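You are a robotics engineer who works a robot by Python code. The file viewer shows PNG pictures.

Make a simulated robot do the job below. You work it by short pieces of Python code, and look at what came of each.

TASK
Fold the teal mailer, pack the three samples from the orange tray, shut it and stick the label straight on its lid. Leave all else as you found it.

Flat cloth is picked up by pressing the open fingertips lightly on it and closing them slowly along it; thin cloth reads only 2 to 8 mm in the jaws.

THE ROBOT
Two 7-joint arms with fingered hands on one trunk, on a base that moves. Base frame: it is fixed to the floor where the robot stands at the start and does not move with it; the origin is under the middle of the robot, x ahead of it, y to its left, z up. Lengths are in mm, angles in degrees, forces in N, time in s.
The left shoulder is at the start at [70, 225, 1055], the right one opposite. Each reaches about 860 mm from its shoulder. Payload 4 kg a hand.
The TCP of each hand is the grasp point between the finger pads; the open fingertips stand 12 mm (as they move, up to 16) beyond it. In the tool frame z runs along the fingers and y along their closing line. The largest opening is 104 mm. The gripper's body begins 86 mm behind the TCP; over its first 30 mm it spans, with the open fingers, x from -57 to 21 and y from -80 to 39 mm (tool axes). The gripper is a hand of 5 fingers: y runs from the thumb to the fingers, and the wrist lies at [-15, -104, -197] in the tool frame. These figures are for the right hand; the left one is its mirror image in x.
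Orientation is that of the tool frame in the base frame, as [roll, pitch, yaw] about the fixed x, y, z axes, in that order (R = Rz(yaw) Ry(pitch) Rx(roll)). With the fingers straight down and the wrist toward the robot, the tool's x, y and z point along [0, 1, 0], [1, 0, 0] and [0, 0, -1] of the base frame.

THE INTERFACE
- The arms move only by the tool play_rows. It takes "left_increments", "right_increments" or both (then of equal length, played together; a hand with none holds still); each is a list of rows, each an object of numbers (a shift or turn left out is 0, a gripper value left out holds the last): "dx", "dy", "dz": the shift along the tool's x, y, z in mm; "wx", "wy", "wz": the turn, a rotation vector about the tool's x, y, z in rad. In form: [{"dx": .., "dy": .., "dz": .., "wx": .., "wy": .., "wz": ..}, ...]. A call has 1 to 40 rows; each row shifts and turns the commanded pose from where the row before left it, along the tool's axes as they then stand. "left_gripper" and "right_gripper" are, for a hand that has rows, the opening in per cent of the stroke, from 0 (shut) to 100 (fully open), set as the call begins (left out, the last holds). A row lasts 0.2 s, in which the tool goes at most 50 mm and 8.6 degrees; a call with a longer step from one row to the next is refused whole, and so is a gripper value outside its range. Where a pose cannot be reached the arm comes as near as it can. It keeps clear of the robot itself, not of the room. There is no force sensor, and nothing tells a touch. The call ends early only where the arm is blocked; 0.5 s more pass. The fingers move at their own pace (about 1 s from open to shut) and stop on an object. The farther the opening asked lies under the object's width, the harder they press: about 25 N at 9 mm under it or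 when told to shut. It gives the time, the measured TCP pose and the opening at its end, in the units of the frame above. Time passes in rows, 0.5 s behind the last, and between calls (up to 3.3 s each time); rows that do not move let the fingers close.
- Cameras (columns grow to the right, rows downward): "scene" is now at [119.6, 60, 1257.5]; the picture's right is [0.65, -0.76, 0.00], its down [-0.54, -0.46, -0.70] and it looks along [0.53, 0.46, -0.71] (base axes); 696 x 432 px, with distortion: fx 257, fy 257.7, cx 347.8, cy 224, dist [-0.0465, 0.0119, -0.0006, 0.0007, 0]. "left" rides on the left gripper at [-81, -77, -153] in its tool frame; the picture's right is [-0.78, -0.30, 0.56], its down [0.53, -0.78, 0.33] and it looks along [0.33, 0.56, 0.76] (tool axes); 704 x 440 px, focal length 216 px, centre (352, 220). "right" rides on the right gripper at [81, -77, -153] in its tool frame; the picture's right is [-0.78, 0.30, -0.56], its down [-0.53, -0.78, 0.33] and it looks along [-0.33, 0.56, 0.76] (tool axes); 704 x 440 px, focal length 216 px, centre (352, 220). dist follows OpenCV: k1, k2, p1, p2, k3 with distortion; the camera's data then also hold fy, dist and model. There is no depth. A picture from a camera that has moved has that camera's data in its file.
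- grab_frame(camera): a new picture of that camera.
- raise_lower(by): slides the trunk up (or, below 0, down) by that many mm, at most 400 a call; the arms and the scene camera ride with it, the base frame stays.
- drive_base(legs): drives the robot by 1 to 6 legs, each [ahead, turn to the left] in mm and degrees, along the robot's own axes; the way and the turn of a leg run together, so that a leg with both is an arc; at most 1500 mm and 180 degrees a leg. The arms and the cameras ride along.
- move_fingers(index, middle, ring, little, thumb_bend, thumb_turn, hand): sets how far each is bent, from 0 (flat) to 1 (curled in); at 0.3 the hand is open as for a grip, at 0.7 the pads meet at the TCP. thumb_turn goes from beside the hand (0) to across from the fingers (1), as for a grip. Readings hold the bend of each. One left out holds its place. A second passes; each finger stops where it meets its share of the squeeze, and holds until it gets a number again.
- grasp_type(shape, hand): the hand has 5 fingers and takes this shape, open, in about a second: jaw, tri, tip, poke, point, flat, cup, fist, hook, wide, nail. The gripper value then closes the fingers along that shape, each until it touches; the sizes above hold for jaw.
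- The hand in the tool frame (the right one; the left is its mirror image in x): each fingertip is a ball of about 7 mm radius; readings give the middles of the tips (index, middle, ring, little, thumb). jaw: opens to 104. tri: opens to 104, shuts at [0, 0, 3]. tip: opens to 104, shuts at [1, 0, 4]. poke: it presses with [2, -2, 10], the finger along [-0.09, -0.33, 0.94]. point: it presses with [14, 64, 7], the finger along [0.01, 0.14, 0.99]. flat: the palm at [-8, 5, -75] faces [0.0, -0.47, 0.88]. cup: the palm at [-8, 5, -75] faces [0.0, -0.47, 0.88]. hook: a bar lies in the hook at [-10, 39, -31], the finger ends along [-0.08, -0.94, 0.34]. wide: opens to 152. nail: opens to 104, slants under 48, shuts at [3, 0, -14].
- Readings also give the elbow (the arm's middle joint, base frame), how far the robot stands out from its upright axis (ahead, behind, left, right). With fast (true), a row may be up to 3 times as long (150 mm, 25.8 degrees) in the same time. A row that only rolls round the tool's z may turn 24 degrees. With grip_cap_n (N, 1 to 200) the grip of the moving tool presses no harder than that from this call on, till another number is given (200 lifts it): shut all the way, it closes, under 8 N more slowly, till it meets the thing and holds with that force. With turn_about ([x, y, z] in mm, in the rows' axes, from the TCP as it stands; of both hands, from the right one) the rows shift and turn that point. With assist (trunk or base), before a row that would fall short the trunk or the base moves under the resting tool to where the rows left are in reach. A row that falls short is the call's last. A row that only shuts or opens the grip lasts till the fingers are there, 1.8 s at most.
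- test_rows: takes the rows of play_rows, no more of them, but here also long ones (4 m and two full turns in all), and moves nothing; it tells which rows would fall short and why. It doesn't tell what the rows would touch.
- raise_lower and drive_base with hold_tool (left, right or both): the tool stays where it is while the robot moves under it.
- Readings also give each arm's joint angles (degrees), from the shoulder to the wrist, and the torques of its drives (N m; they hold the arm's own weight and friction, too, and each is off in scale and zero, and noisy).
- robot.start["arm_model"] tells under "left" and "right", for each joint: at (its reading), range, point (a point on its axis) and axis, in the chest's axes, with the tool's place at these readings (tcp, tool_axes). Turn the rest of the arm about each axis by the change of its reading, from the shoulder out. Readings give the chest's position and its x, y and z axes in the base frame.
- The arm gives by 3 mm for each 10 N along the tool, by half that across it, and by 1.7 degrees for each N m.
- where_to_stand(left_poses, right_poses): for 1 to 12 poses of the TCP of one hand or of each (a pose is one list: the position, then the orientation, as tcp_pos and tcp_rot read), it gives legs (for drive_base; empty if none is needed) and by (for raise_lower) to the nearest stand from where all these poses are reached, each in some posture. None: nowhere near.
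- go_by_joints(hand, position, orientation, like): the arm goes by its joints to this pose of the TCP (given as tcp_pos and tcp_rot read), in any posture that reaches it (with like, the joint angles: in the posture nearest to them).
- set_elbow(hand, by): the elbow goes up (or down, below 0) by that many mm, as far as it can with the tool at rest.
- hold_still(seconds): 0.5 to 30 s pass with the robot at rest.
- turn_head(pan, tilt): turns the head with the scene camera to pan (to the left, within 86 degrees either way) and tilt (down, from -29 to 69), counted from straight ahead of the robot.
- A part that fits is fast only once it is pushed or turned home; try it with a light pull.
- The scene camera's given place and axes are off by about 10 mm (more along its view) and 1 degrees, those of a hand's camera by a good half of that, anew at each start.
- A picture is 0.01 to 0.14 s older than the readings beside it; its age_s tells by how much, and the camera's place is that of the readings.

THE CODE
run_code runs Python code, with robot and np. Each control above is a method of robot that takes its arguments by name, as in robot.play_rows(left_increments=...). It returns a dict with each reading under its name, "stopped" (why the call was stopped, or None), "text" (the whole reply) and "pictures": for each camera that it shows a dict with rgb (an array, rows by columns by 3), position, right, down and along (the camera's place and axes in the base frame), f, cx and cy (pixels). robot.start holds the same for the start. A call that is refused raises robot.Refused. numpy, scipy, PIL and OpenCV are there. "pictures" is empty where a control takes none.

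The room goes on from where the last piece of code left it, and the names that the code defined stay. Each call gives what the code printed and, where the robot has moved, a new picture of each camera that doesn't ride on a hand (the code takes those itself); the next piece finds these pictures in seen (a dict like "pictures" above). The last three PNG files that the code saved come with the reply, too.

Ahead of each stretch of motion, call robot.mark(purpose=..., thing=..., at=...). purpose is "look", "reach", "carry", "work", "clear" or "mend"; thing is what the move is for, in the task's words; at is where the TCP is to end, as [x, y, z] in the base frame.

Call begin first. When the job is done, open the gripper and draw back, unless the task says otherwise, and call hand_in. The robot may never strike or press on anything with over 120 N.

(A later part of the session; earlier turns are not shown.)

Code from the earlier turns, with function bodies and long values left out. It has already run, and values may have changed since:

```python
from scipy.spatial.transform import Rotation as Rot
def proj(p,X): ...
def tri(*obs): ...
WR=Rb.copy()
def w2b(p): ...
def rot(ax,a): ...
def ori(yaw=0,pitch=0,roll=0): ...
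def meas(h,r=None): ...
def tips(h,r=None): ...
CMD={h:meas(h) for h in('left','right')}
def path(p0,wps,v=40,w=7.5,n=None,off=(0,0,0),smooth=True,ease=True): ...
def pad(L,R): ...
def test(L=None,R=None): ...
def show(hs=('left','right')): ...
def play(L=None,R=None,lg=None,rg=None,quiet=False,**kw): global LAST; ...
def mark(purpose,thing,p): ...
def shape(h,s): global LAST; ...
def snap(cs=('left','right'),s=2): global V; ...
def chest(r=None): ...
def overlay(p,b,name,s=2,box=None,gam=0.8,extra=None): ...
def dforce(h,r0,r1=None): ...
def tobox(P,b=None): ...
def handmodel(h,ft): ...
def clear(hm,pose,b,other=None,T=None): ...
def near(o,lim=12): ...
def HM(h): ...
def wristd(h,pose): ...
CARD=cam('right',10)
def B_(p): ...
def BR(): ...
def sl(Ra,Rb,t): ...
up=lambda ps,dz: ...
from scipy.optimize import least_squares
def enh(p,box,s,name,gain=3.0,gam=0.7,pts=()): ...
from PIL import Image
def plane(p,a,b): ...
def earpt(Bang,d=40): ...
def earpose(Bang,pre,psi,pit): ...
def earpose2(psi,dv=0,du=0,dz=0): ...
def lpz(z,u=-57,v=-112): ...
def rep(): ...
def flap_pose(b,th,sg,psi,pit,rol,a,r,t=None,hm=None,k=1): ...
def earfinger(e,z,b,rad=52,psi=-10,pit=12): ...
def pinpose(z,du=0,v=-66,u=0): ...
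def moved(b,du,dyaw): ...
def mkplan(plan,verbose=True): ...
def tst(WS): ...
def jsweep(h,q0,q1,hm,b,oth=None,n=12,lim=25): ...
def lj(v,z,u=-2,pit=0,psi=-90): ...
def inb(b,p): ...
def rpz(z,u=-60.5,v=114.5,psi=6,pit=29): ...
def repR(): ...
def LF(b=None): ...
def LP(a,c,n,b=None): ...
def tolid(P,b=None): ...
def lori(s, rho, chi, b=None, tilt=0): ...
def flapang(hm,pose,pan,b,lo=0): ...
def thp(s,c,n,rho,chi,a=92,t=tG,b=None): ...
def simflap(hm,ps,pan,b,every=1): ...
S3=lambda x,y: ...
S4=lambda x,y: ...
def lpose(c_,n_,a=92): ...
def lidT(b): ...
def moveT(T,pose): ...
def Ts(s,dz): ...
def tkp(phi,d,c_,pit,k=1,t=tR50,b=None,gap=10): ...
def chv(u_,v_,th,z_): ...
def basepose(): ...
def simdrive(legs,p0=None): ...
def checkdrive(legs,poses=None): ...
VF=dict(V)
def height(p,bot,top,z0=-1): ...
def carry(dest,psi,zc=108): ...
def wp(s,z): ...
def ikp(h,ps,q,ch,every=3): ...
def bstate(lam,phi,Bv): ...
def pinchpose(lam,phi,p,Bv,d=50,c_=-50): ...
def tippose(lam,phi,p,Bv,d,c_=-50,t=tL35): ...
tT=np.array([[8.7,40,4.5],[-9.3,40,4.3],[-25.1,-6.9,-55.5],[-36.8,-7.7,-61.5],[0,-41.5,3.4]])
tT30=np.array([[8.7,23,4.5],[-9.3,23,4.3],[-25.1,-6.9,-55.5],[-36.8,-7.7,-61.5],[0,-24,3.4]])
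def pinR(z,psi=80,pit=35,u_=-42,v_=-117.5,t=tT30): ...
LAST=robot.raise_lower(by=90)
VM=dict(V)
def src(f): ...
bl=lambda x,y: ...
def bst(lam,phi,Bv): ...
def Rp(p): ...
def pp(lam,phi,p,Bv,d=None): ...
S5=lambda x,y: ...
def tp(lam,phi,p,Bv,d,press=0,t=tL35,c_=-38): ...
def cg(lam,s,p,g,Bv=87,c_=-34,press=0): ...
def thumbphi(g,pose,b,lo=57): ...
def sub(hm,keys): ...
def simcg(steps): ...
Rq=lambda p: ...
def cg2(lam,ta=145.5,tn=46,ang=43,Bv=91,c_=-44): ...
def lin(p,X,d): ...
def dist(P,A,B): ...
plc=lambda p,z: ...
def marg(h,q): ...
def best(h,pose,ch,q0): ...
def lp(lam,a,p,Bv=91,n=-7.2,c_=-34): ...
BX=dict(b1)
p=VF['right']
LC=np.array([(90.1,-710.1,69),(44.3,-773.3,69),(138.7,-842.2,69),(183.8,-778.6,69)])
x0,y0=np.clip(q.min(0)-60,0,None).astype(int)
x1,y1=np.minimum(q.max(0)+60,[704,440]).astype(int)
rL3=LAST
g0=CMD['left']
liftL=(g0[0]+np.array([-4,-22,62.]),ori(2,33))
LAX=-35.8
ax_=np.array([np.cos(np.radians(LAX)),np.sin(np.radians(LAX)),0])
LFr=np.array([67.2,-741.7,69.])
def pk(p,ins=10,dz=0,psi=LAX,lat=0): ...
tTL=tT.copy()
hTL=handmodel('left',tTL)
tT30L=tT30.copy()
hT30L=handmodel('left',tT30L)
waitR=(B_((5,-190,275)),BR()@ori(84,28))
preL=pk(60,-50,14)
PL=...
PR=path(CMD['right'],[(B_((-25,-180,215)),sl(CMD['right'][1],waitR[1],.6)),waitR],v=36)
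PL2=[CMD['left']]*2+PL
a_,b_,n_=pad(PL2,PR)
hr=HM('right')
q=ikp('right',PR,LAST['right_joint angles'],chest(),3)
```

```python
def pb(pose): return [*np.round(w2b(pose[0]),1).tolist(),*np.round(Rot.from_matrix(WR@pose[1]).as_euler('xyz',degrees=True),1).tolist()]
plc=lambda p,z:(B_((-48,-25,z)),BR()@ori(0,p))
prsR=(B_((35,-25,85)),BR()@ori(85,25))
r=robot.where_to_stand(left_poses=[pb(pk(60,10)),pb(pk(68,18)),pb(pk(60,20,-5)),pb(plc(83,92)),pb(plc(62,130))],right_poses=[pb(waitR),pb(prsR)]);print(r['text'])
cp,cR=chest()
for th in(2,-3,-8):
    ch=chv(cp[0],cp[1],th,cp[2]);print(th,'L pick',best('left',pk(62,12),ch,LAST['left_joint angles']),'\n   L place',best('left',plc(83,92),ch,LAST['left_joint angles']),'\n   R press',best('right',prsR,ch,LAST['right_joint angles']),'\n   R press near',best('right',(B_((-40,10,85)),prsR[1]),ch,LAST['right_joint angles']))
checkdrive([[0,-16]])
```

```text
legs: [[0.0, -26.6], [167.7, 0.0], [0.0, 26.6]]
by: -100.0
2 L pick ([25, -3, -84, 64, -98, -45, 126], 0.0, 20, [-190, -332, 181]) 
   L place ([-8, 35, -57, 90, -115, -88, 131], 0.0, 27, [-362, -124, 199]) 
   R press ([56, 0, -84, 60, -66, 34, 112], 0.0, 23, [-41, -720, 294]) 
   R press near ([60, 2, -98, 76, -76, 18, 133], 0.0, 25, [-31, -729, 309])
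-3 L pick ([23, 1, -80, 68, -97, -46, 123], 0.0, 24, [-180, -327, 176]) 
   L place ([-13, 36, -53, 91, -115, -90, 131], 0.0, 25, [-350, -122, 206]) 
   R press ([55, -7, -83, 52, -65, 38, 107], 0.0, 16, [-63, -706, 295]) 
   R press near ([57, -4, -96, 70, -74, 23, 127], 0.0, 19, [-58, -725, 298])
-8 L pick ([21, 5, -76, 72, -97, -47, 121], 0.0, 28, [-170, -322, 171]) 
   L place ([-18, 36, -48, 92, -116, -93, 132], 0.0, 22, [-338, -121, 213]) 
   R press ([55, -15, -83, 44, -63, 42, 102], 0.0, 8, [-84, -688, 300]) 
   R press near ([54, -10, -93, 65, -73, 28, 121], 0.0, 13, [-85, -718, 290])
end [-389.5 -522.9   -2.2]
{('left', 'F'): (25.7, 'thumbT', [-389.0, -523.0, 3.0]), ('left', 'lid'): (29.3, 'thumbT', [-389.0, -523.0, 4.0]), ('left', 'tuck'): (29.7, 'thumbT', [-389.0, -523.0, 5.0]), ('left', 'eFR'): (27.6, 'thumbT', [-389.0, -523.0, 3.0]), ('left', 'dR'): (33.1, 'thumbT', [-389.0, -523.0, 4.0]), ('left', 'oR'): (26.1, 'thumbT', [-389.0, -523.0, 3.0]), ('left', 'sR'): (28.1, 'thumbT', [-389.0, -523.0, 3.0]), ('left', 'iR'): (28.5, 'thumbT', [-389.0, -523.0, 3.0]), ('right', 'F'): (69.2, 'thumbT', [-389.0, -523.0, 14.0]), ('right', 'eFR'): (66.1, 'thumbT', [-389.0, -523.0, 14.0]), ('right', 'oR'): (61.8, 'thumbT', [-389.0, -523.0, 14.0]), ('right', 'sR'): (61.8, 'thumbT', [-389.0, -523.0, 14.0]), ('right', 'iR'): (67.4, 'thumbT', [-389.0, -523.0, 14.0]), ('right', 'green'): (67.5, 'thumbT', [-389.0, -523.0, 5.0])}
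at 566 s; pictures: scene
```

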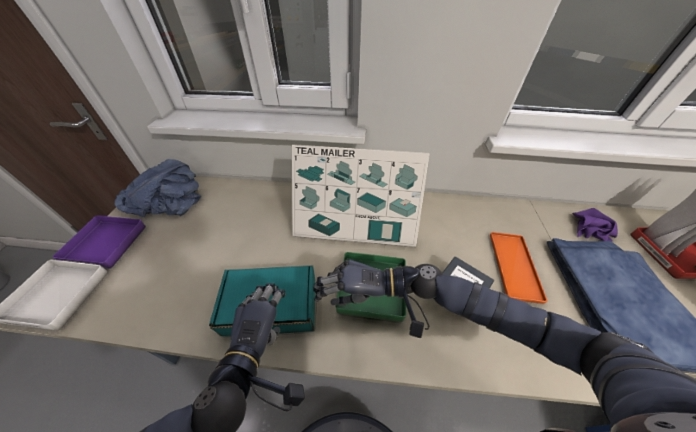

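```python
mark('reach','label',preL[0])
LAST=robot.drive_base(legs=[[0,-12]]);print(LAST['stopped'],basepose().round(1))
for h in('left','right'): CMD[h]=meas(h)
shape('left','tri')
show()
waitR=(np.array([70,-490,280.]),BR()@ori(84,26))
PL=path(CMD['left'],[(np.array([-25,-520,128.]),ori(-21,48)),(np.array([-15,-620,115.]),ori(-30,56)),(np.array([4,-685,97.]),ori(-34.5,59)),preL],v=40)
PR=path(CMD['right'],[(CMD['right'][0]+[15,6,75],sl(CMD['right'][1],waitR[1],.5)),waitR],v=40)
PL2=[CMD['left']]*3+PL
a_,b_,n_=pad(PL2,PR);hr=HM('right');hl_=HM('left')
for x,y in zip(a_,b_): print(x[0].round(),y[0].round(),round(wristd('left',x)),near(clear(hl_,x,BX,(hr,y)),60))
test(L=PL2+[pk(60,-10),pk(60,12)],R=PR)
```

```text
None [-387.3 -525.7    1.9]
left tri [[-8.4, 57.4, 2.8], [8.6, 58.6, 3.9], [25.1, -7.0, -51.0], [36.6, -9.7, -56.2], [-0.1, -58.6, 0.8]] [0.31, 0.31, 0.92, 0.92, 0.35, 0.98] 94.8
left tcp [   1.8 -409.1  127.4] err [-0.4  0.   0. ] rot err [-0.  -0.   0.1] open 94.8 tri elbow [-336.  -88.  222.]
   tips [[49.4, -425.9, 156.3], [53.8, -409.4, 156.0], [-27.0, -378.7, 166.4], [-30.1, -366.5, 169.3], [-46.2, -401.0, 94.8]]
   q [-2.9, 42.0, -54.0, 134.0, -41.2, -58.0, 68.9] tau [4.5, 4.3, 2.26, 4.43, -0.94, 0.55, -0.02]
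right tcp [  22.8 -519.9  132.9] err [-0.1 -0.1  0. ] rot err [0. 0. 0.] open 31.5 tri elbow [-202. -958.  253.]
   tips [[16.7, -499.1, 145.4], [34.6, -502.7, 146.4], [41.9, -567.8, 167.4], [51.3, -575.4, 169.7], [20.8, -534.4, 114.2]]
   q [23.3, 43.7, -55.3, 104.1, -50.3, 30.6, 90.1] tau [8.27, 4.83, 5.31, 4.6, 0.51, 0.11, 0.05]
[   2. -409.  127.] [  26. -519.  157.] 289 {'F': (24.0, 'thumbT'), 'lid': (30.8, 'thumbT'), 'tuck': (32.3, 'thumbT'), 'eFR': (25.5, 'thumbT'), 'dR': (36.5, 'thumbT'), 'oR': (27.5, 'thumbT'), 'sR': (30.9, 'thumbT'), 'iR': (31.2, 'thumbT')}
[   2. -409.  127.] [  35. -515.  195.] 289 {'F': (24.0, 'thumbT'), 'lid': (30.8, 'thumbT'), 'tuck': (32.3, 'thumbT'), 'eFR': (25.5, 'thumbT'), 'dR': (36.5, 'thumbT'), 'oR': (27.5, 'thumbT'), 'sR': (30.9, 'thumbT'), 'iR': (31.2, 'thumbT')}
[   2. -409.  127.] [  46. -509.  233.] 289 {'F': (24.0, 'thumbT'), 'lid': (30.8, 'thumbT'), 'tuck': (32.3, 'thumbT'), 'eFR': (25.5, 'thumbT'), 'dR': (36.5, 'thumbT'), 'oR': (27.5, 'thumbT'), 'sR': (30.9, 'thumbT'), 'iR': (31.2, 'thumbT')}
[  -6. -429.  128.] [  63. -496.  267.] 294 {'F': (35.0, 'thumbT'), 'lid': (44.3, 'thumbT'), 'tuck': (47.0, 'thumbT'), 'eFR': (36.1, 'thumbT'), 'dR': (49.8, 'thumbT'), 'oR': (37.8, 'thumbT'), 'sR': (41.3, 'thumbT'), 'iR': (43.9, 'thumbT')}
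[ -17. -464.  128.] [  70. -490.  280.] 308 {}
[ -24. -499.  128.] [  70. -490.  280.] 328 {}
[ -25. -535.  128.] [  70. -490.  280.] 350 {}
[ -22. -571.  124.] [  70. -490.  280.] 375 {}
[ -17. -606.  118.] [  70. -490.  280.] 403 {}
[ -11. -641.  110.] [  70. -490.  280.] 432 {'table': (56.9, 'thumbT')}
[  -1. -674.  101.] [  70. -490.  280.] 462 {'table': (46.5, 'thumbT'), 'green': (54.2, 'thumbT')}
[  17. -703.   89.] [  70. -490.  280.] 495 {'table': (33.5, 'thumbT'), 'green': (47.8, 'thumbT'), 'disp': (49.2, 'thumbT')}
[  27. -712.   83.] [  70. -490.  280.] 508 {'table': (27.9, 'thumbT'), 'green': (48.1, 'thumb3'), 'disp': (36.5, 'thumbT')}
15 rows: every row is in reach
left fingertips at the last pose, as now bent (base frame): [[896.0, -339.0, 906.0], [902.0, -322.0, 905.0], [830.0, -280.0, 877.0], [827.0, -268.0, 878.0], [841.0, -311.0, 805.0]]
right fingertips at the last pose, as now bent (base frame): [[771.0, -56.0, 1073.0], [788.0, -50.0, 1073.0], [822.0, -94.0, 1114.0], [834.0, -94.0, 1119.0], [795.0, -93.0, 1054.0]]
at 569 s; pictures: scene
```

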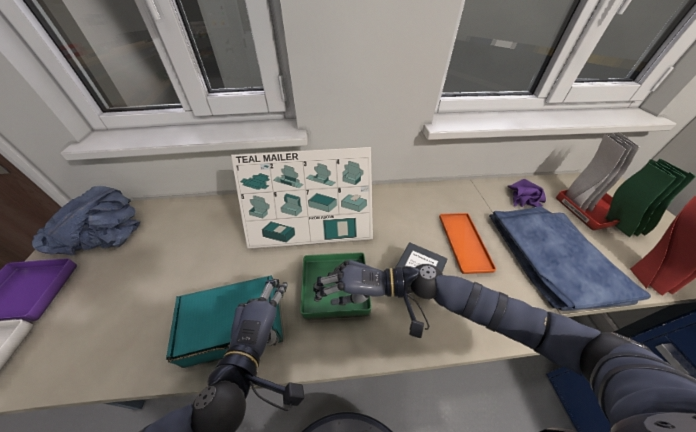

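```python
mark('reach','label',pk(60,10)[0])
play(L=PL2,R=PR,lg=30)
snap([]);VP=dict(V)
q=proj(V['left'],LC);print(q.round(1))
im=V['left'];overlay(im,None,'l.png',2,extra=LC)
q=proj(V['scene'],LC);x0,y0=(q.min(0)-35).astype(int);x1,y1=(q.max(0)+35).astype(int)
enh(V['scene'],(x0,y0,x1,y1),8,'s.png',1.3,0.6,[(X,'red') for X in LC])
overlay(V['right'],BX,'r.png',2)
```

```text
t 572.2 rows 13 chest z 1264.9
left tcp [  26.7 -714.    84.8] err [ 0.  -1.6  1.8] rot err [-0.1 -0.   0. ] open 30.5 tri elbow [-254. -288.  159.]
   tips [[34.8, -729.3, 103.3], [43.9, -714.9, 102.8], [-0.5, -664.2, 105.9], [0.9, -650.2, 108.9], [19.1, -708.7, 63.1]]
   q [12.8, 4.8, -74.9, 82.2, -100.0, -38.1, 114.5] tau [6.85, -6.97, 1.93, 4.61, -0.61, -0.59, -0.04]
right tcp [  68.9 -489.   279.1] err [-1.1  1.  -0.9] rot err [ 0.1  0.2 -0.3] open 31.5 tri elbow [ -60. -932.  384.]
   tips [[58.1, -467.2, 284.6], [76.4, -466.3, 285.9], [97.1, -518.1, 326.0], [107.8, -522.4, 330.2], [70.5, -508.7, 266.1]]
   q [67.8, 39.6, -73.4, 104.1, -65.1, 44.6, 133.2] tau [13.8, 1.14, 7.64, 1.58, 0.54, -0.7, 0.14]
[[346.2 281.1]
 [408.4 245.8]
 [416.7 229.5]
 [373.5 254.9]]
at 572 s; pictures: scene, l.png, s.png, r.png
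```

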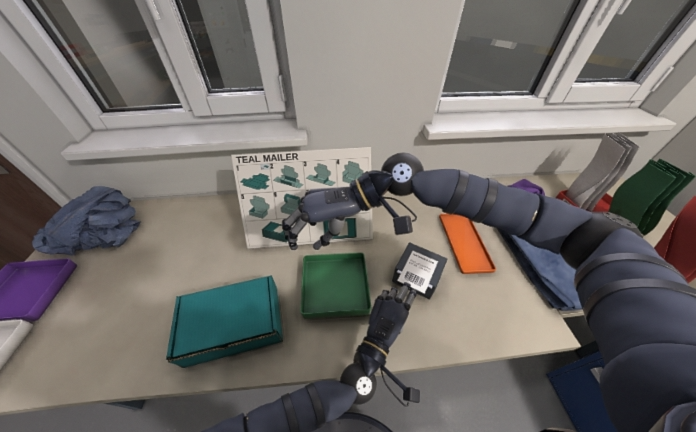

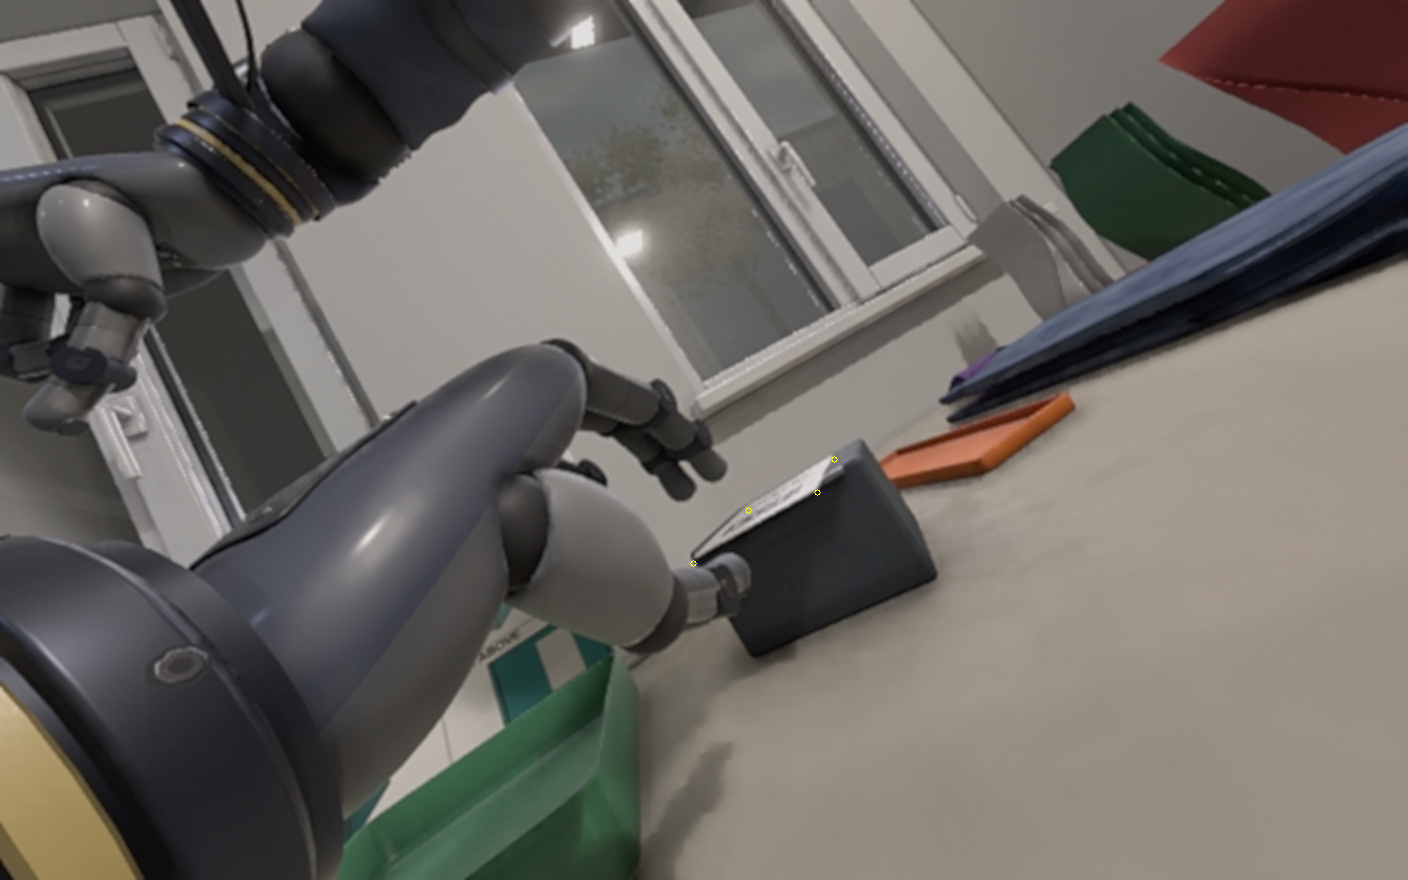

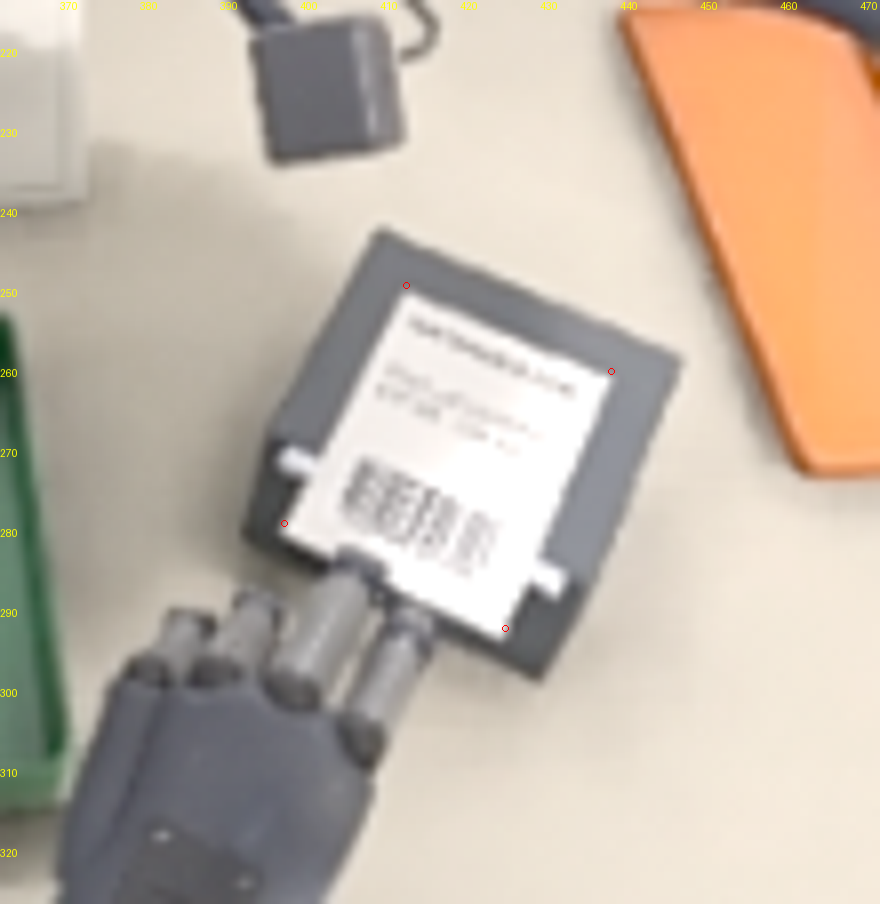

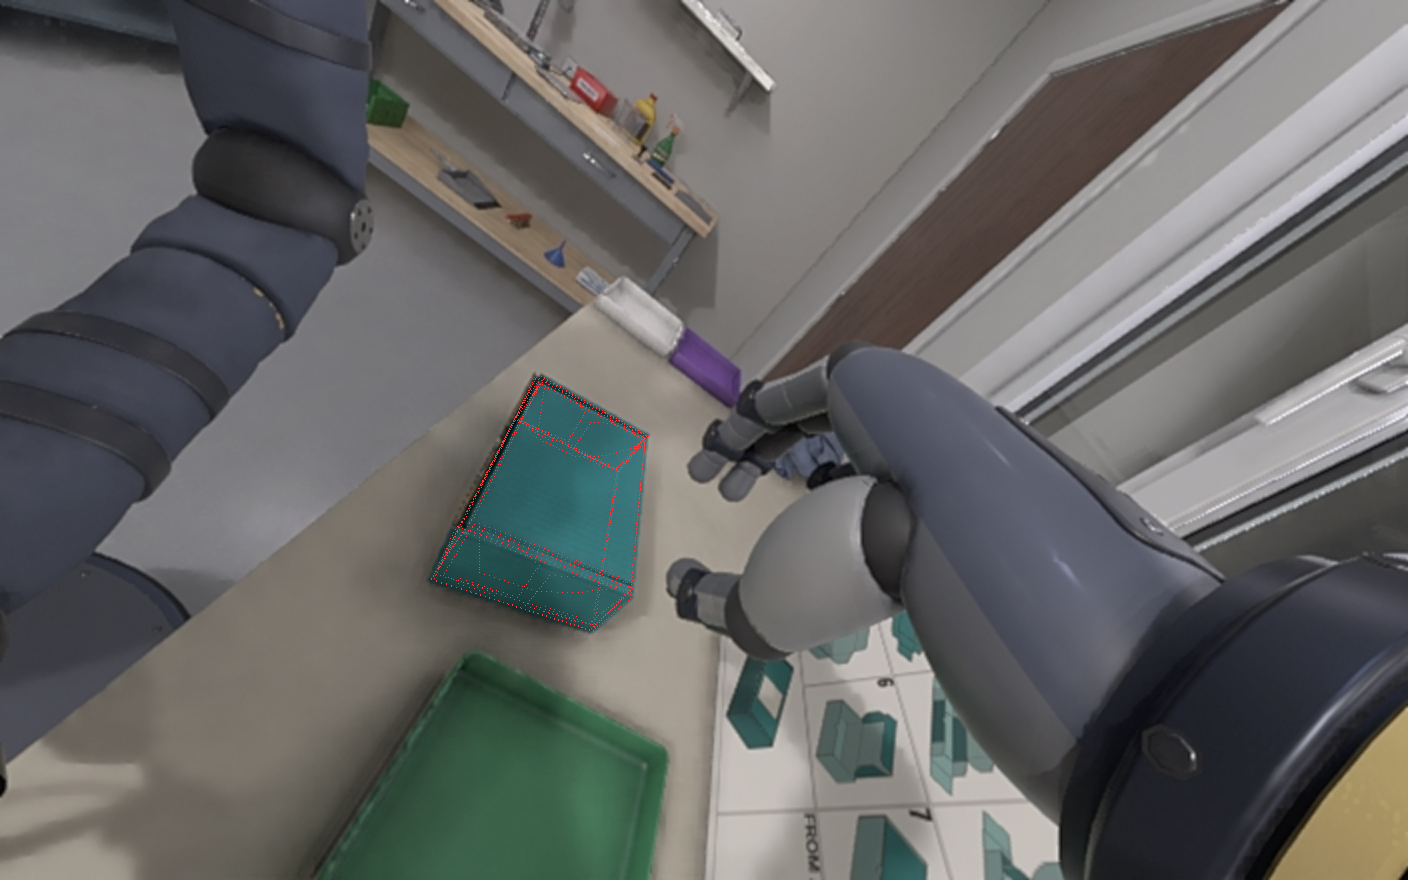

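```python
enh(V['left'],(330,210,480,340),8,'a.png',1.5,0.7,[(X,'red') for X in LC])
pl_=V['left'];pm,Rm_=meas('left')
for t in tips('left')[[0,1,4]]: print(proj(pl_,t).round(1))
```

```text
[[353.5 237. ]]
[[338.8 247.2]]
[[362.7 291.8]]
at 572 s; pictures: a.png
```

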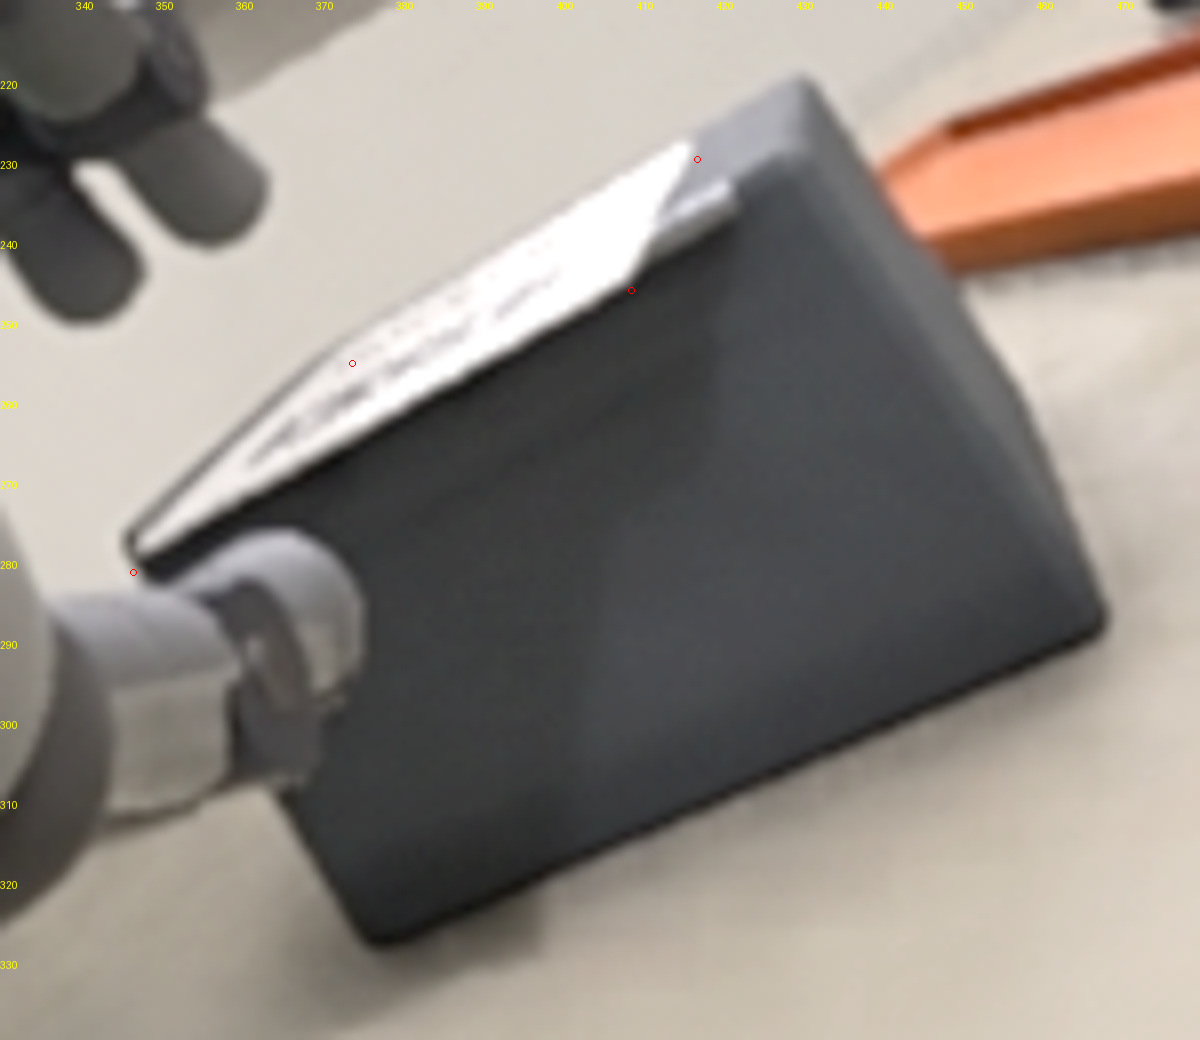

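```python
gP=pk(66,11.5,-0.5)
PL=path(CMD['left'],[pk(65,-15,2),gP],v=22)
print([near({k:v for k,v in clear(hT30L,g,BX).items() if k!='disp'},30) for g in PL[-2:]]);test(L=PL)
play(L=PL,quiet=True)
def tolab(P): return (np.array(P)-LFr)@rot('z',LAX)
print([tolab(t).round(1) for t in tips('left')[[0,1,4]]],(meas('left')[0]-CMD['left'][0]).round(1))
rL4=LAST
th_=tolab(tips('left')[4]);assert th_[2]<-12 and -6<th_[0]<12
play(L=[CMD['left']],lg=0,grip_cap_n=14,quiet=True)
print(LAST['time_s'],LAST['left_opening'],LAST['left_fingertips'],[tolab(t).round(1) for t in tips('left')[[0,1,4]]]);dforce('left',rL4)
snap([]);enh(V['left'],(290,170,500,350),6,'a.png',1.5,0.7,[(X,'red') for X in LC])
q=proj(V['scene'],LC);x0,y0=(q.min(0)-35).astype(int);x1,y1=(q.max(0)+35).astype(int)
enh(V['scene'],(x0,y0,x1,y1),8,'s.png',1.3,0.6,[(X,'red') for X in LC])
```

```text
[{'table': (18.7, 'wrist')}, {'table': (17.1, 'wrist')}]
4 rows: every row is in reach
left fingertips at the last pose, as now bent (base frame): [[878.0, -332.0, 875.0], [883.0, -316.0, 875.0], [826.0, -279.0, 872.0], [823.0, -265.0, 874.0], [862.0, -318.0, 834.0]]
[array([26.7, -9.7, 21.5]), array([25.7,  7.3, 20.9]), array([  6.2,  -1.9, -21. ])] [ 0.2 -2.5  2. ]
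575.1 0.6 [[-8.4, 5.8, 4.3], [8.5, 6.2, 4.1], [24.8, -7.1, -56.3], [36.6, -7.9, -62.7], [0.0, -5.0, 1.4]] [array([ 19.9, -10.6,   5.2]), array([19.8,  6.3,  5.7]), array([12.8, -2.2, -3.4])]
left dF on hand [1.4 0.1 3.8] dtau [-1.9   1.77 -0.99 -0.68  0.27  0.87 -0.06]
at 575 s; pictures: scene, a.png, s.png
```

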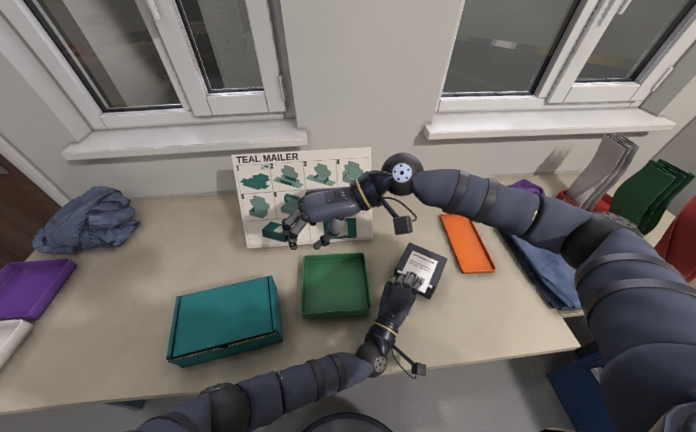

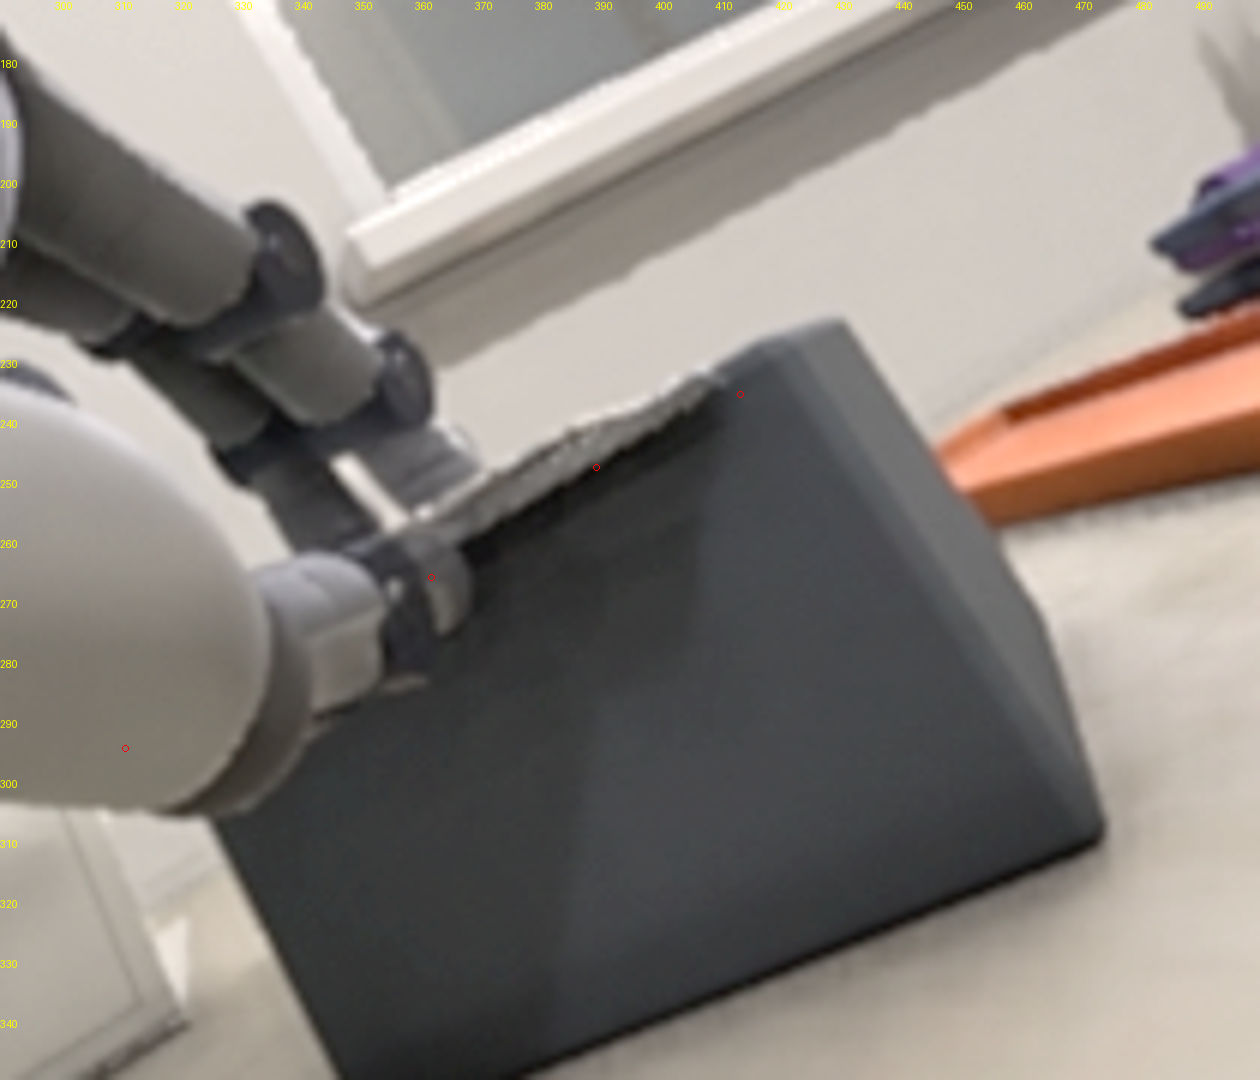

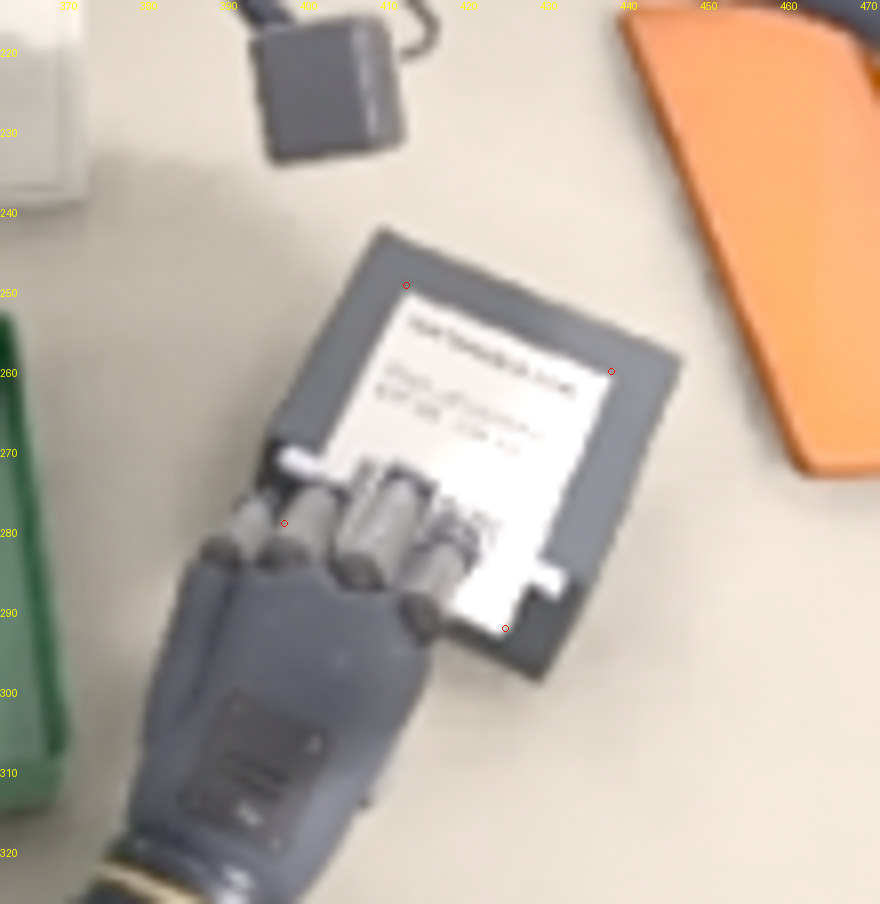

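```python
rL4=LAST
mark('carry','label',plc(80,92)[0])
play(L=path(CMD['left'],[pk(66,8,8),pk(67,-2,26)],n=5),quiet=True)
print(LAST['left_opening'],LAST['left_fingertips'],[tolab(t).round(1) for t in tips('left')[[0,1,4]]],(meas('left')[0]-CMD['left'][0]).round(1));dforce('left',rL4)
snap([]);enh(V['left'],(290,170,500,350),6,'a.png',1.5,0.7,[(X,'red') for X in LC])
enh(V['scene'],(x0,y0,x1,y1),8,'s.png',1.3,0.6,[(X,'red') for X in LC])
```

```text
1.6 [[-7.7, 6.2, 4.3], [8.9, 6.4, 3.1], [24.4, -5.1, -64.5], [36.6, -6.6, -70.1], [0.0, -4.7, 1.5]] [array([ 4.5, -7.9, 31.9]), array([ 3.5,  8.7, 32.6]), array([-2.3, -0.2, 23. ])] [ 0.  -0.3  1.9]
left dF on hand [ 0.1 -2.2 -3.5] dtau [ 1.35 -0.22  1.17  1.23 -0.33 -0.74  0.01]
at 577 s; pictures: scene, a.png, s.png
```

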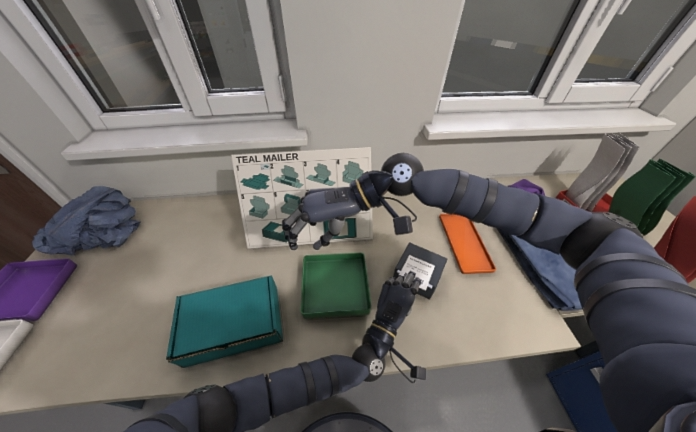

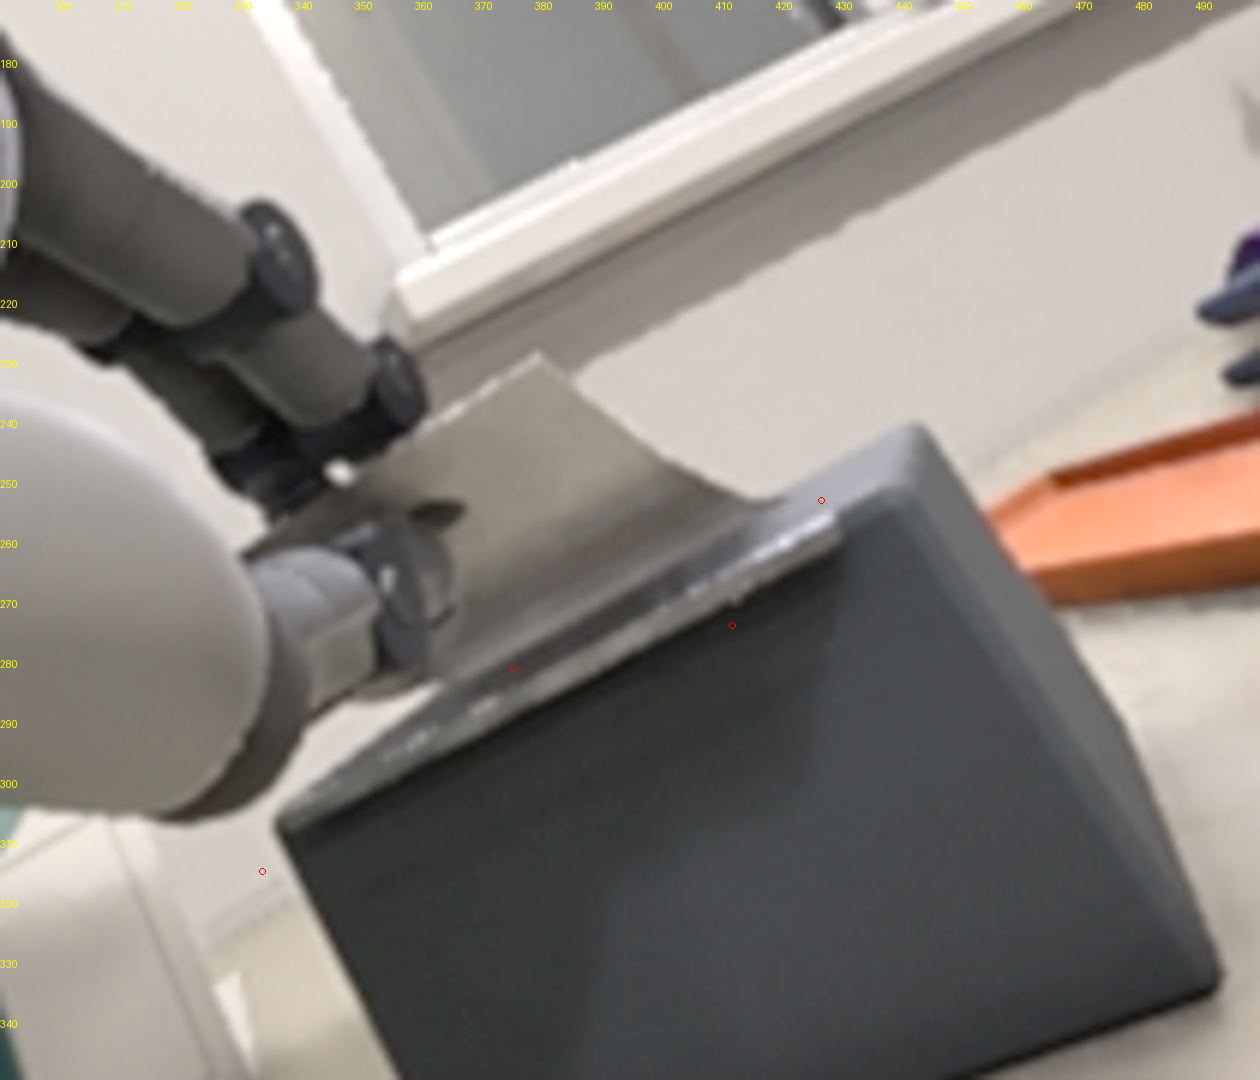

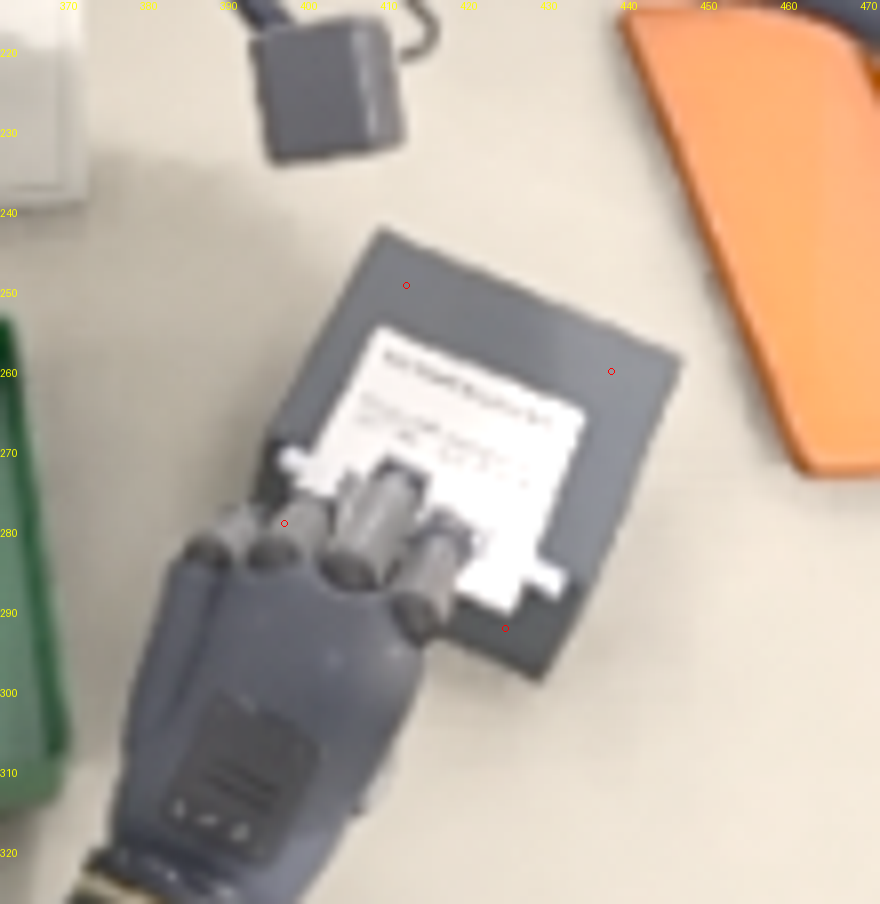

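```python
g1=(np.array([15.,-690,170]),ori(-30,80))
PL=path(CMD['left'],[pk(71,-14,58),g1],v=22)
hr=HM('right');print([near(clear(HM('left'),g,BX,(hr,meas('right'))),40) for g in PL[-2:]]);test(L=PL)
play(L=PL,quiet=True)
print(LAST['left_opening'],LAST['left_fingertips'],(meas('left')[0]-CMD['left'][0]).round(1))
snap([]);overlay(V['left'],None,'l.png',2)
enh(V['scene'],(330,200,470,340),7,'s.png',1.3,0.6)
```

```text
[{}, {}]
6 rows: every row is in reach
left fingertips at the last pose, as now bent (base frame): [[795.0, -291.0, 963.0], [798.0, -274.0, 963.0], [735.0, -243.0, 964.0], [732.0, -230.0, 964.0], [793.0, -282.0, 952.0]]
1.6 [[-7.7, 6.2, 4.3], [8.9, 6.4, 3.1], [24.8, -4.8, -65.7], [36.6, -6.6, -70.1], [0.0, -4.7, 1.5]] [-1.2 -1.3  0.5]
at 578 s; pictures: scene, l.png, s.png
```

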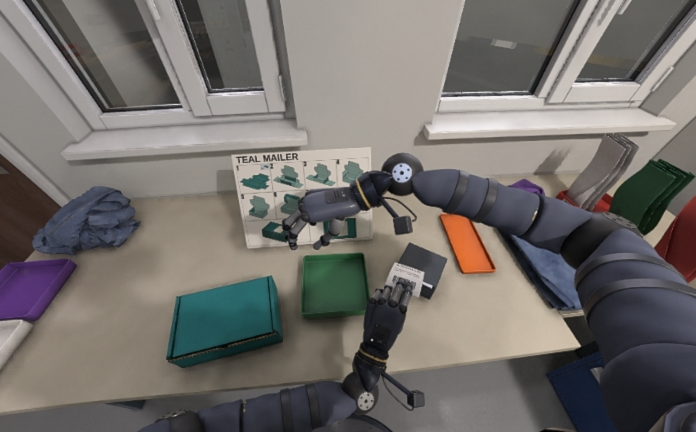

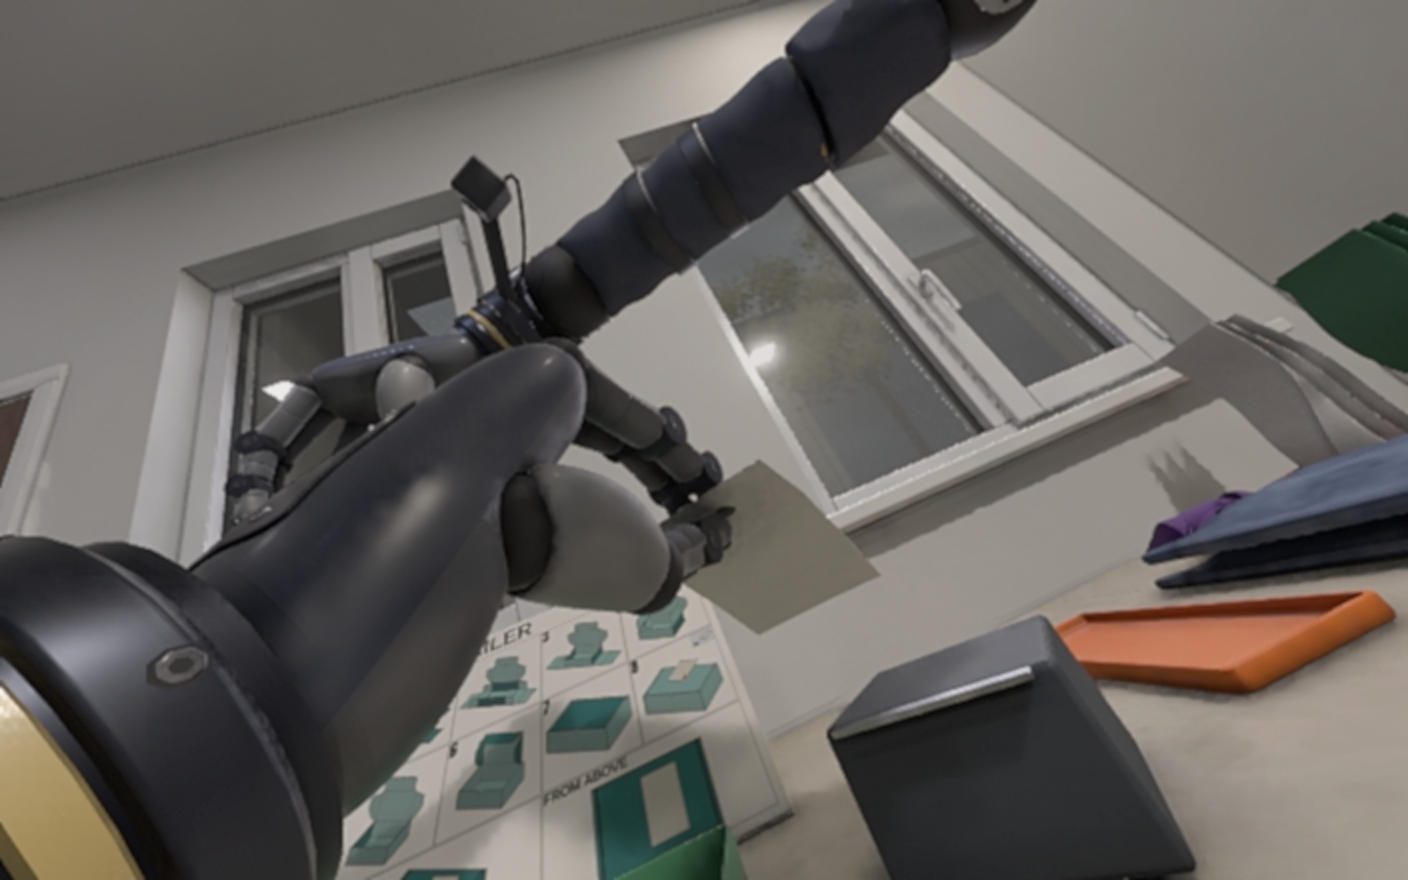

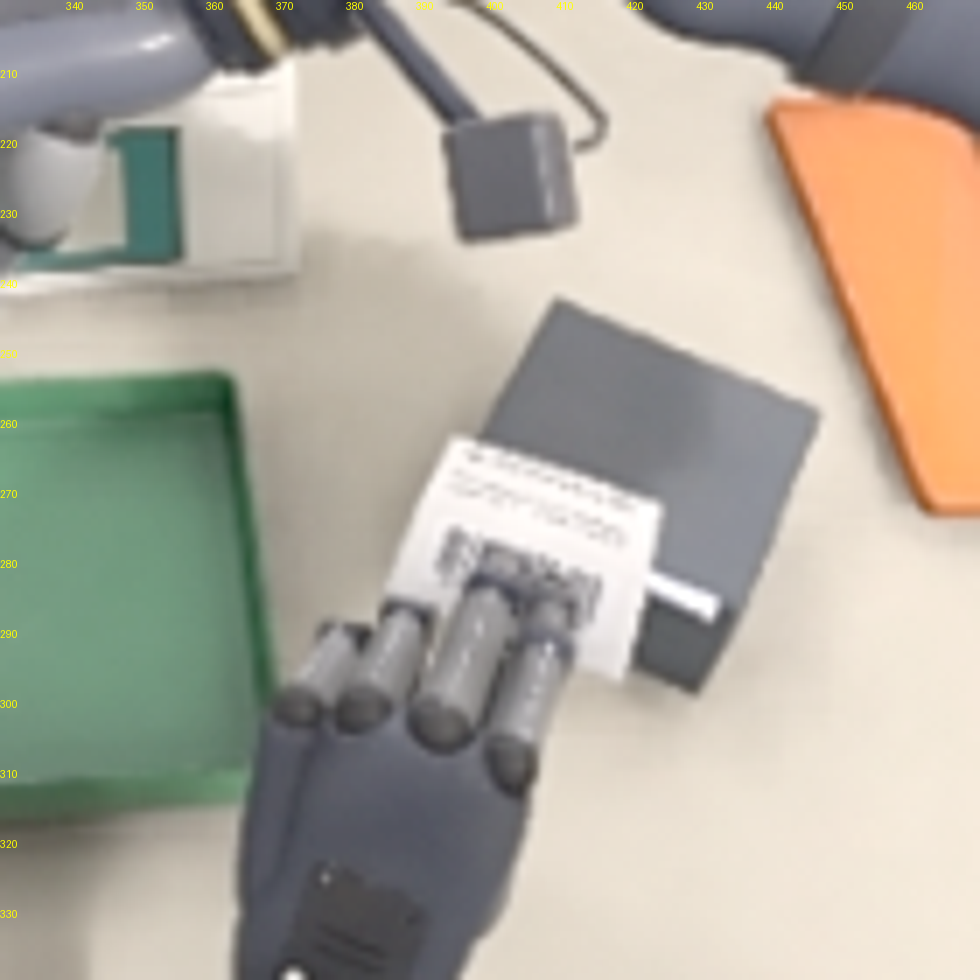

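```python
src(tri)
enh(V['left'],(320,215,460,330),8,'a.png',1.8,0.7)
pl_,sc=V['left'],V['scene'];pm,Rm_=meas('left')
pairs={'NR':((379.3,229.8),(418.7,296.5)),'FR':((439.8,286.8),(424.3,271.3)),'FL':((379.3,316.3),(394,262))}
def tri2(p1,a,p2,b):
    def f(X): return np.r_[(proj(p1,X).ravel()-a),(proj(p2,X).ravel()-b)]
    s=least_squares(f,pm+[20,0,0]);return s.x,s.fun.round(1)
PP_={}
for k,(a,b) in pairs.items():
    X,res=tri2(pl_,np.array(bl(*a)),sc,np.array(b)+[0.5,-0.7]);PP_[k]=X;print(k,X.round(1),'tool',((X-pm)@Rm_).round(1),res)
w=PP_['FL']-PP_['FR'];l=PP_['FR']-PP_['NR'];print(np.linalg.norm(w),np.linalg.norm(l),np.degrees(np.arctan2(w[1],w[0]))-90,np.degrees(np.arctan2(l[1],l[0])),np.degrees(np.arcsin(l[2]/np.linalg.norm(l))),np.degrees(np.arcsin(w[2]/np.linalg.norm(w))))
```

```text
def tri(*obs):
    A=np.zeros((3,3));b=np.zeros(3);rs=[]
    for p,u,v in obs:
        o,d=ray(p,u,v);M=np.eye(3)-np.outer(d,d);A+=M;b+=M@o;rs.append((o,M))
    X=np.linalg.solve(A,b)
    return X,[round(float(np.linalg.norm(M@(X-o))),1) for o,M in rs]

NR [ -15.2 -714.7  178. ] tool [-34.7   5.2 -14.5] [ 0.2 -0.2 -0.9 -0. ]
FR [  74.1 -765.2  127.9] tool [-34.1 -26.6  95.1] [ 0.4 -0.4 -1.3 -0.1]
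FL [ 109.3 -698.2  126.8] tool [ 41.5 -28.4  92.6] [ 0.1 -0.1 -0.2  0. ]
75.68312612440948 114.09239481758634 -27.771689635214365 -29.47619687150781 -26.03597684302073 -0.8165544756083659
at 578 s; pictures: a.png
```

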